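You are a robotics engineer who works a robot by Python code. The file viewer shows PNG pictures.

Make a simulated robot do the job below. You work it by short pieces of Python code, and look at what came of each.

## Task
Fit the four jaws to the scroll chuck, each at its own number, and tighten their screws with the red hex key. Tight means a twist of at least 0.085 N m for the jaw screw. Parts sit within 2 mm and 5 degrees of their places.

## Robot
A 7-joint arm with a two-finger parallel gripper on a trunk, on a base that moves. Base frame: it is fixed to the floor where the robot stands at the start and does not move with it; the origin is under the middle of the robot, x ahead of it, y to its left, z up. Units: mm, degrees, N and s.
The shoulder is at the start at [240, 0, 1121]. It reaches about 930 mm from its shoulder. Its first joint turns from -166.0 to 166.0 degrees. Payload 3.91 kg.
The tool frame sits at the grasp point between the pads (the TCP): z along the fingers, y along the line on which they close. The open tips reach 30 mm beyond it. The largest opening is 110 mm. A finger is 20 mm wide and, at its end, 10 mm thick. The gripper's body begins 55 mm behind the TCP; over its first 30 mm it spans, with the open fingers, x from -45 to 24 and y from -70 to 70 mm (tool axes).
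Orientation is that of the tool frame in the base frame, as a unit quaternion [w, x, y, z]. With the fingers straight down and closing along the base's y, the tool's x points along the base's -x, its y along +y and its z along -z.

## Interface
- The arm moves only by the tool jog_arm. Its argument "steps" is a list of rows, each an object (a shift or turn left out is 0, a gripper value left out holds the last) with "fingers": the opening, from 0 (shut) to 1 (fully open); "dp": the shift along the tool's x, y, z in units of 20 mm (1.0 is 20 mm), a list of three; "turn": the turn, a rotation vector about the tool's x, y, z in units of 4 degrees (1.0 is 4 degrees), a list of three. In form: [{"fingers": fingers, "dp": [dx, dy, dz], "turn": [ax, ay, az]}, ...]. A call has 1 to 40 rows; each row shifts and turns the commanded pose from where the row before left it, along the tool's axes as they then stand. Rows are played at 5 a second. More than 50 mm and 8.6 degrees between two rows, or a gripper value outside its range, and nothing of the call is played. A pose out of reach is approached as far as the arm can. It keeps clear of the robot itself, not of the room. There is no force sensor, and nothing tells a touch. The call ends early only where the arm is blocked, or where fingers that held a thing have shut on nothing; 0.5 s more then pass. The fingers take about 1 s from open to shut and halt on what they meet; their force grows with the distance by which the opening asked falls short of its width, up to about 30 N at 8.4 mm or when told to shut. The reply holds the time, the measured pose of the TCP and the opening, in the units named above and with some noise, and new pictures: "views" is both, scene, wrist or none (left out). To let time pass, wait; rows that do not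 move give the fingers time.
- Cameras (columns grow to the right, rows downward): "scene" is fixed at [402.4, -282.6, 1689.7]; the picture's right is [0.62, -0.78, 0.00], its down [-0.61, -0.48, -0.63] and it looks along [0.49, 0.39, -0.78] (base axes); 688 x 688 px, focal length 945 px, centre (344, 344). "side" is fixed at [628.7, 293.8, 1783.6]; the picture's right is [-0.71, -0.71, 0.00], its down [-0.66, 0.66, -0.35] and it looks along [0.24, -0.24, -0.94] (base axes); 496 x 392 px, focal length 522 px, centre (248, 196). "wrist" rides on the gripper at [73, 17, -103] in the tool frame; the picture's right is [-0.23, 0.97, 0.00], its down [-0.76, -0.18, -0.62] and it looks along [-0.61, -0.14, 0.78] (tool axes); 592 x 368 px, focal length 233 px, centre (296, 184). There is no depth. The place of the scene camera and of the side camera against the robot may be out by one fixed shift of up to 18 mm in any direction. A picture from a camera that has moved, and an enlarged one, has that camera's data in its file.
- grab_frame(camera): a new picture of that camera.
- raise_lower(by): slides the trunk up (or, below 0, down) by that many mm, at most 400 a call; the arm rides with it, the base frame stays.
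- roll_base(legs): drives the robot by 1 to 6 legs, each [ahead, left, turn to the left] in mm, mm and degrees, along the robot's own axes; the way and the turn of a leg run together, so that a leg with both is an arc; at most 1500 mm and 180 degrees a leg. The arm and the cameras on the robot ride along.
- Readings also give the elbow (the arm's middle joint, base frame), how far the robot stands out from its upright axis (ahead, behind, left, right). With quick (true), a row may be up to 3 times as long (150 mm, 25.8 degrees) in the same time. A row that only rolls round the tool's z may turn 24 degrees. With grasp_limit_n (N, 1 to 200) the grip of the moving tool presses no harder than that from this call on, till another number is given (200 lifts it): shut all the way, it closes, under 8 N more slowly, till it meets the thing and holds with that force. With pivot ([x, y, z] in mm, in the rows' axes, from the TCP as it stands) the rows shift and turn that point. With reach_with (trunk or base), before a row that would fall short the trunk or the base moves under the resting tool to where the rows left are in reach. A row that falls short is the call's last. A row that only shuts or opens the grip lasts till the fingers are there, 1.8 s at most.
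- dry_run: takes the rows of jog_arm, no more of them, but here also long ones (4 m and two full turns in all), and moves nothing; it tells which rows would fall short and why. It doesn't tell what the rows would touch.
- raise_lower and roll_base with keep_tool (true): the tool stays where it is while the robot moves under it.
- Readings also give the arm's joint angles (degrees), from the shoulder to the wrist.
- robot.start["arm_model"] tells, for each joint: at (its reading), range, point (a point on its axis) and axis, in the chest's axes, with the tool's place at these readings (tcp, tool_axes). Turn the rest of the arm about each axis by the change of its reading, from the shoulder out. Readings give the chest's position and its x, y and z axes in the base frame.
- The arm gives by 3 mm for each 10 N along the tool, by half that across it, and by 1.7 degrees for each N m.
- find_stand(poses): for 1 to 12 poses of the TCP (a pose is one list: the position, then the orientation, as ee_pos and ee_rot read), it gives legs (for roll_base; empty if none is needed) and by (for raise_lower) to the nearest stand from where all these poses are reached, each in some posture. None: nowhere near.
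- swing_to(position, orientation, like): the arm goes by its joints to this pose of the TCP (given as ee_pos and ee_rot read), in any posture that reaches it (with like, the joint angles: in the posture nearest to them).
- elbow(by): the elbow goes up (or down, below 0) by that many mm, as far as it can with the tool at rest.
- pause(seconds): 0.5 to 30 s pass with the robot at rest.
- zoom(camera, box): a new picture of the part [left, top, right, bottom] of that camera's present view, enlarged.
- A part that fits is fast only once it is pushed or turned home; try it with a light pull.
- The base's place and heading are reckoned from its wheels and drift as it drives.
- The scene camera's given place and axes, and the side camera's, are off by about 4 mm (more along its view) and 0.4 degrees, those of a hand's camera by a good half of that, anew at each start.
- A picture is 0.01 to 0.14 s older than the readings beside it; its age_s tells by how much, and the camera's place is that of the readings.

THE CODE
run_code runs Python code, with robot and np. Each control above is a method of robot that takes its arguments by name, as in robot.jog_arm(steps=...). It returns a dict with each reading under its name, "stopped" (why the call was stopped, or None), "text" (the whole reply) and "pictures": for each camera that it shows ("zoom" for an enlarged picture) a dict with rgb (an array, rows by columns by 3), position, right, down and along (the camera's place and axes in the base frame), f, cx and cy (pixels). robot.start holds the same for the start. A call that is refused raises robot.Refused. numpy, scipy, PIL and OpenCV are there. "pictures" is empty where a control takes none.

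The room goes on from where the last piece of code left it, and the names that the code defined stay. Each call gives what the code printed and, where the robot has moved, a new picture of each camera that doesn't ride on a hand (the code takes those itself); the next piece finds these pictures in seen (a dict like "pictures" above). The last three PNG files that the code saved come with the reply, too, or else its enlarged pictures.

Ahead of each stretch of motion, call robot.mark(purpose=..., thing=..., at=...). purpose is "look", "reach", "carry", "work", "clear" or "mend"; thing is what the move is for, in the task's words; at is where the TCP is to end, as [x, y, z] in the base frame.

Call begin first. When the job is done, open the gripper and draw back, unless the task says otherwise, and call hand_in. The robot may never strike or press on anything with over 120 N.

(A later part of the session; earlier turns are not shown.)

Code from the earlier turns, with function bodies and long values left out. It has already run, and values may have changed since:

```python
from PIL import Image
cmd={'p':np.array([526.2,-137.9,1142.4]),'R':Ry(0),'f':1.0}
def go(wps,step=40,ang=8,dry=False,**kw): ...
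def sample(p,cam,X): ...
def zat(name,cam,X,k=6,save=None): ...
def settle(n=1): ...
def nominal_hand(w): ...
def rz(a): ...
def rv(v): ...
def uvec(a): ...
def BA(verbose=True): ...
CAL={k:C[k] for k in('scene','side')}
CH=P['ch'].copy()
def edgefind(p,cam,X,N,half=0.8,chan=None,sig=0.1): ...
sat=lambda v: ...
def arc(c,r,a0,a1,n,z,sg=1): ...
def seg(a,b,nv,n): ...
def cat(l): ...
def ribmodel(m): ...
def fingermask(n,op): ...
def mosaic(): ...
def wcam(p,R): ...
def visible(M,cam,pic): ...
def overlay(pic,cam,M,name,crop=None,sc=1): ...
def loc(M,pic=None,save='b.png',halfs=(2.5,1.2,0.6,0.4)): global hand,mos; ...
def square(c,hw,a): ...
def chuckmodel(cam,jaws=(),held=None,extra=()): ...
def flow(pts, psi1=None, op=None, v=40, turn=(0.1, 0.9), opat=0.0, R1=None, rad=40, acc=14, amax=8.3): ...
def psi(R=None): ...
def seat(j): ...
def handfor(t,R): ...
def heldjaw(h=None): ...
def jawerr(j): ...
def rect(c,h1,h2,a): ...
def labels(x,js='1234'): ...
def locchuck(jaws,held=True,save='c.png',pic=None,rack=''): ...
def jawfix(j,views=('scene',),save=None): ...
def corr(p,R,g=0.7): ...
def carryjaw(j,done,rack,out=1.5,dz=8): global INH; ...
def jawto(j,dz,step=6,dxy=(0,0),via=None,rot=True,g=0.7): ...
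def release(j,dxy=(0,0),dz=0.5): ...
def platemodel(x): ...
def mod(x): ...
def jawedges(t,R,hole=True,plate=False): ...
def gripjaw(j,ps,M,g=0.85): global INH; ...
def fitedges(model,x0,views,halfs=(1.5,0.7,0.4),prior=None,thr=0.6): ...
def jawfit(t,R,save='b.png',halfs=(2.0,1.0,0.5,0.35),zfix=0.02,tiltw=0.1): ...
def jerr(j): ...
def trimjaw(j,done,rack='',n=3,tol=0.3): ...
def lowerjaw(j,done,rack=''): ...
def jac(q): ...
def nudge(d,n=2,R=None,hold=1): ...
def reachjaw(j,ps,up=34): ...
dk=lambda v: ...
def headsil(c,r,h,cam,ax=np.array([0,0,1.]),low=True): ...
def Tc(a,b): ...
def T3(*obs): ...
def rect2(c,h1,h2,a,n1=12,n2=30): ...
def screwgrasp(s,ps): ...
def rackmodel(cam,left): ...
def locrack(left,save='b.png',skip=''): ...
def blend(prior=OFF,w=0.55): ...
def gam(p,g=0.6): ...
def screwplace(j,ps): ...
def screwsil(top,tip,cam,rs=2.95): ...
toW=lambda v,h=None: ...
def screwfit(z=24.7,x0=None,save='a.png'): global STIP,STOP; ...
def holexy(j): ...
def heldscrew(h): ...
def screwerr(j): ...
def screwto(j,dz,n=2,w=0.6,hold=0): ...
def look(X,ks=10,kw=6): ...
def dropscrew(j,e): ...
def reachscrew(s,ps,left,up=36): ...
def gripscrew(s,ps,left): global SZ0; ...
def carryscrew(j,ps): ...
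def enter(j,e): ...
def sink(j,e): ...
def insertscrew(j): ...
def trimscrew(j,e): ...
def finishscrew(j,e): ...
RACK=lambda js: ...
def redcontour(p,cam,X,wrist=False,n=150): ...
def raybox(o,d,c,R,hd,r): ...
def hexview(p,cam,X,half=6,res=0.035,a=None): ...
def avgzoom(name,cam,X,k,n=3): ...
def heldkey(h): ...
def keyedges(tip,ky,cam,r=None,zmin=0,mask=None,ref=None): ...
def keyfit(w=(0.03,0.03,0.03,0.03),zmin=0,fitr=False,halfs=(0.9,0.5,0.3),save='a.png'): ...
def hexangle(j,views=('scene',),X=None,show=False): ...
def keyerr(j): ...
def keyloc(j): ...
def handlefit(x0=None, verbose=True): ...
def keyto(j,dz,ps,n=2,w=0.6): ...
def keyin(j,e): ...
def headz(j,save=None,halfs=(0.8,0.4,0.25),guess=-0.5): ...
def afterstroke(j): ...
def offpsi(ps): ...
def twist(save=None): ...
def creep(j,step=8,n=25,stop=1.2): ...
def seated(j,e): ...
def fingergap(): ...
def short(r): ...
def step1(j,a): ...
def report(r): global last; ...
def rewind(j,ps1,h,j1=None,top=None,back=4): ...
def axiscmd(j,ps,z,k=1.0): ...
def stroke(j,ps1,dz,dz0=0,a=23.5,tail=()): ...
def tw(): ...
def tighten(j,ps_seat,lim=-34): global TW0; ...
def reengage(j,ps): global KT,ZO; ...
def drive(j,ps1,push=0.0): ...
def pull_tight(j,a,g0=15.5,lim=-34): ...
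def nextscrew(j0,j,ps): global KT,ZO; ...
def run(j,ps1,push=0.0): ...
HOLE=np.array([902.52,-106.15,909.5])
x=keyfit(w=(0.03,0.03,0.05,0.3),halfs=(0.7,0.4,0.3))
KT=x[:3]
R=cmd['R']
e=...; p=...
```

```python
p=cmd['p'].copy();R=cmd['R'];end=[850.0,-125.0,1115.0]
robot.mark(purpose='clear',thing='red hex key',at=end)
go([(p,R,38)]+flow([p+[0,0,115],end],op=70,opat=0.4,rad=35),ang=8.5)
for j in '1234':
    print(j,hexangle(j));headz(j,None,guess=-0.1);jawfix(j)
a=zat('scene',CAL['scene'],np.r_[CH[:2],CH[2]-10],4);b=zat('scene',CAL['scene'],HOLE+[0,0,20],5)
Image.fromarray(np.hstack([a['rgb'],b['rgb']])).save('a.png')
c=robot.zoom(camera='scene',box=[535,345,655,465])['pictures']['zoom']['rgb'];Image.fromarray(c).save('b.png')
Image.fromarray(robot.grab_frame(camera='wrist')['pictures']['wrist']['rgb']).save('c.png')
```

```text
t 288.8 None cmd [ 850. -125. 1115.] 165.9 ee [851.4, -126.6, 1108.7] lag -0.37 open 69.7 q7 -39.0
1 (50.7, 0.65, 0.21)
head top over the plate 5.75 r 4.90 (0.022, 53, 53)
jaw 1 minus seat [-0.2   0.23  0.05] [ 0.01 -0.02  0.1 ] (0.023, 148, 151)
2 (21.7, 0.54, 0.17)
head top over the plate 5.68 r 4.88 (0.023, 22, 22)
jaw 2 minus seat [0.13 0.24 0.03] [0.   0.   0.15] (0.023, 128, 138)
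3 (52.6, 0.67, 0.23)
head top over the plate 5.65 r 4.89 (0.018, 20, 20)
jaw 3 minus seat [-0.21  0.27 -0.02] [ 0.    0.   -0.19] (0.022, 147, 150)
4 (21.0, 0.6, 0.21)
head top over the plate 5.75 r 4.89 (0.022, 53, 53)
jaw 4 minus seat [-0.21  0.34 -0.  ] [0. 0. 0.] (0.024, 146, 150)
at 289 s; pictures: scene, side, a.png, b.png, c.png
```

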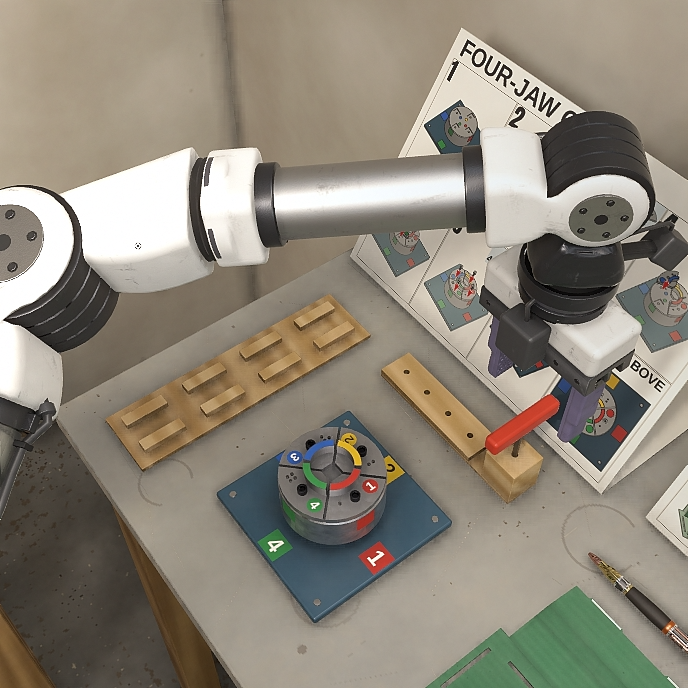

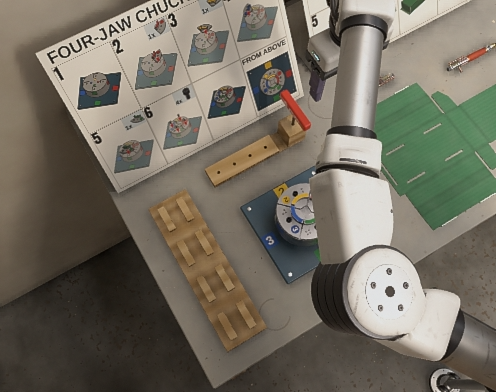

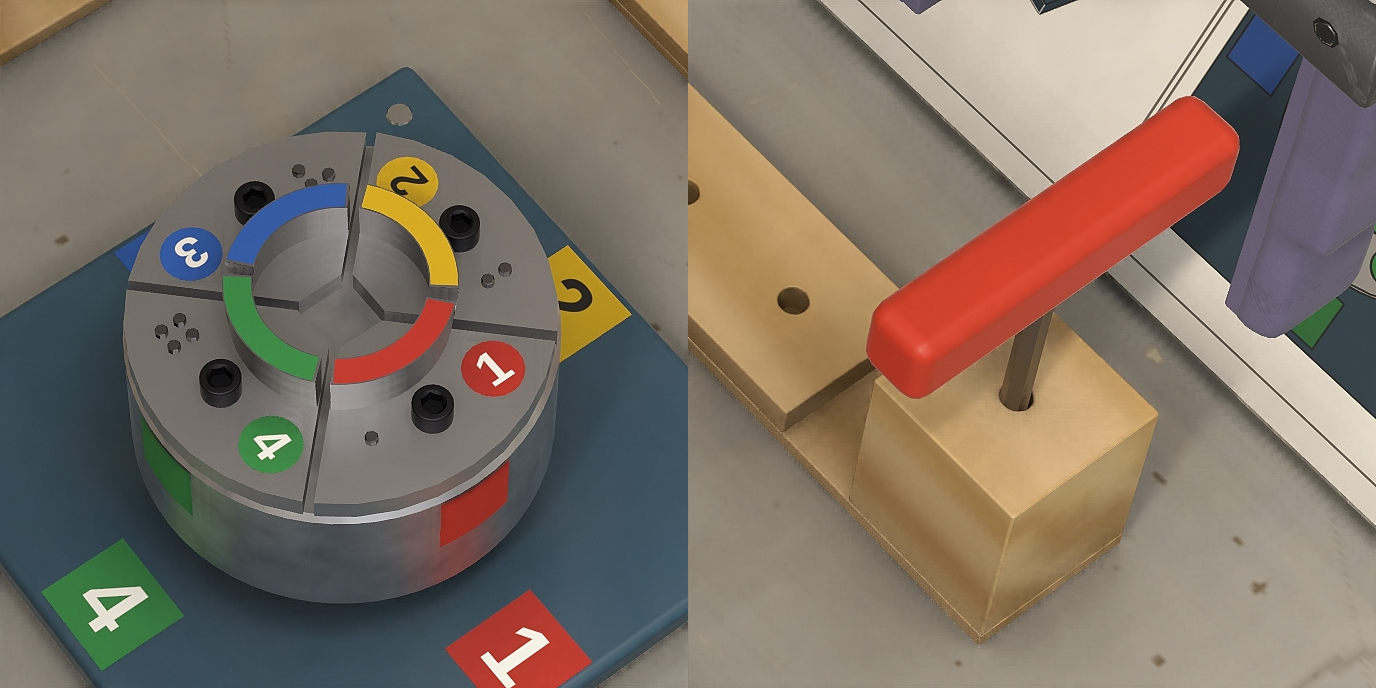

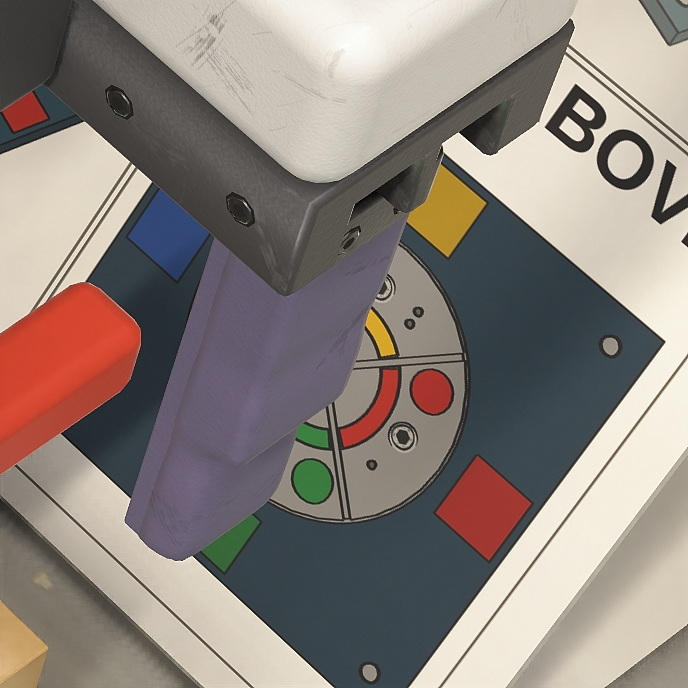

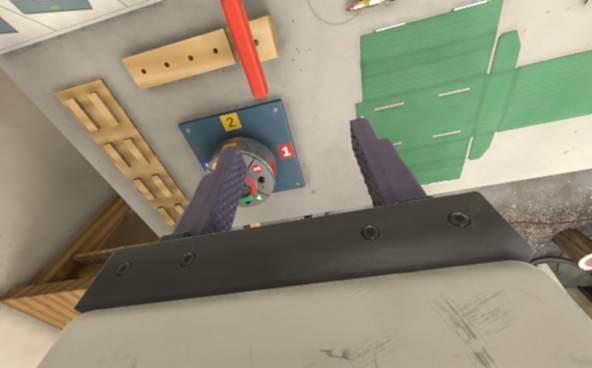

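Request:
hand_in()

```text
Handed in.
```

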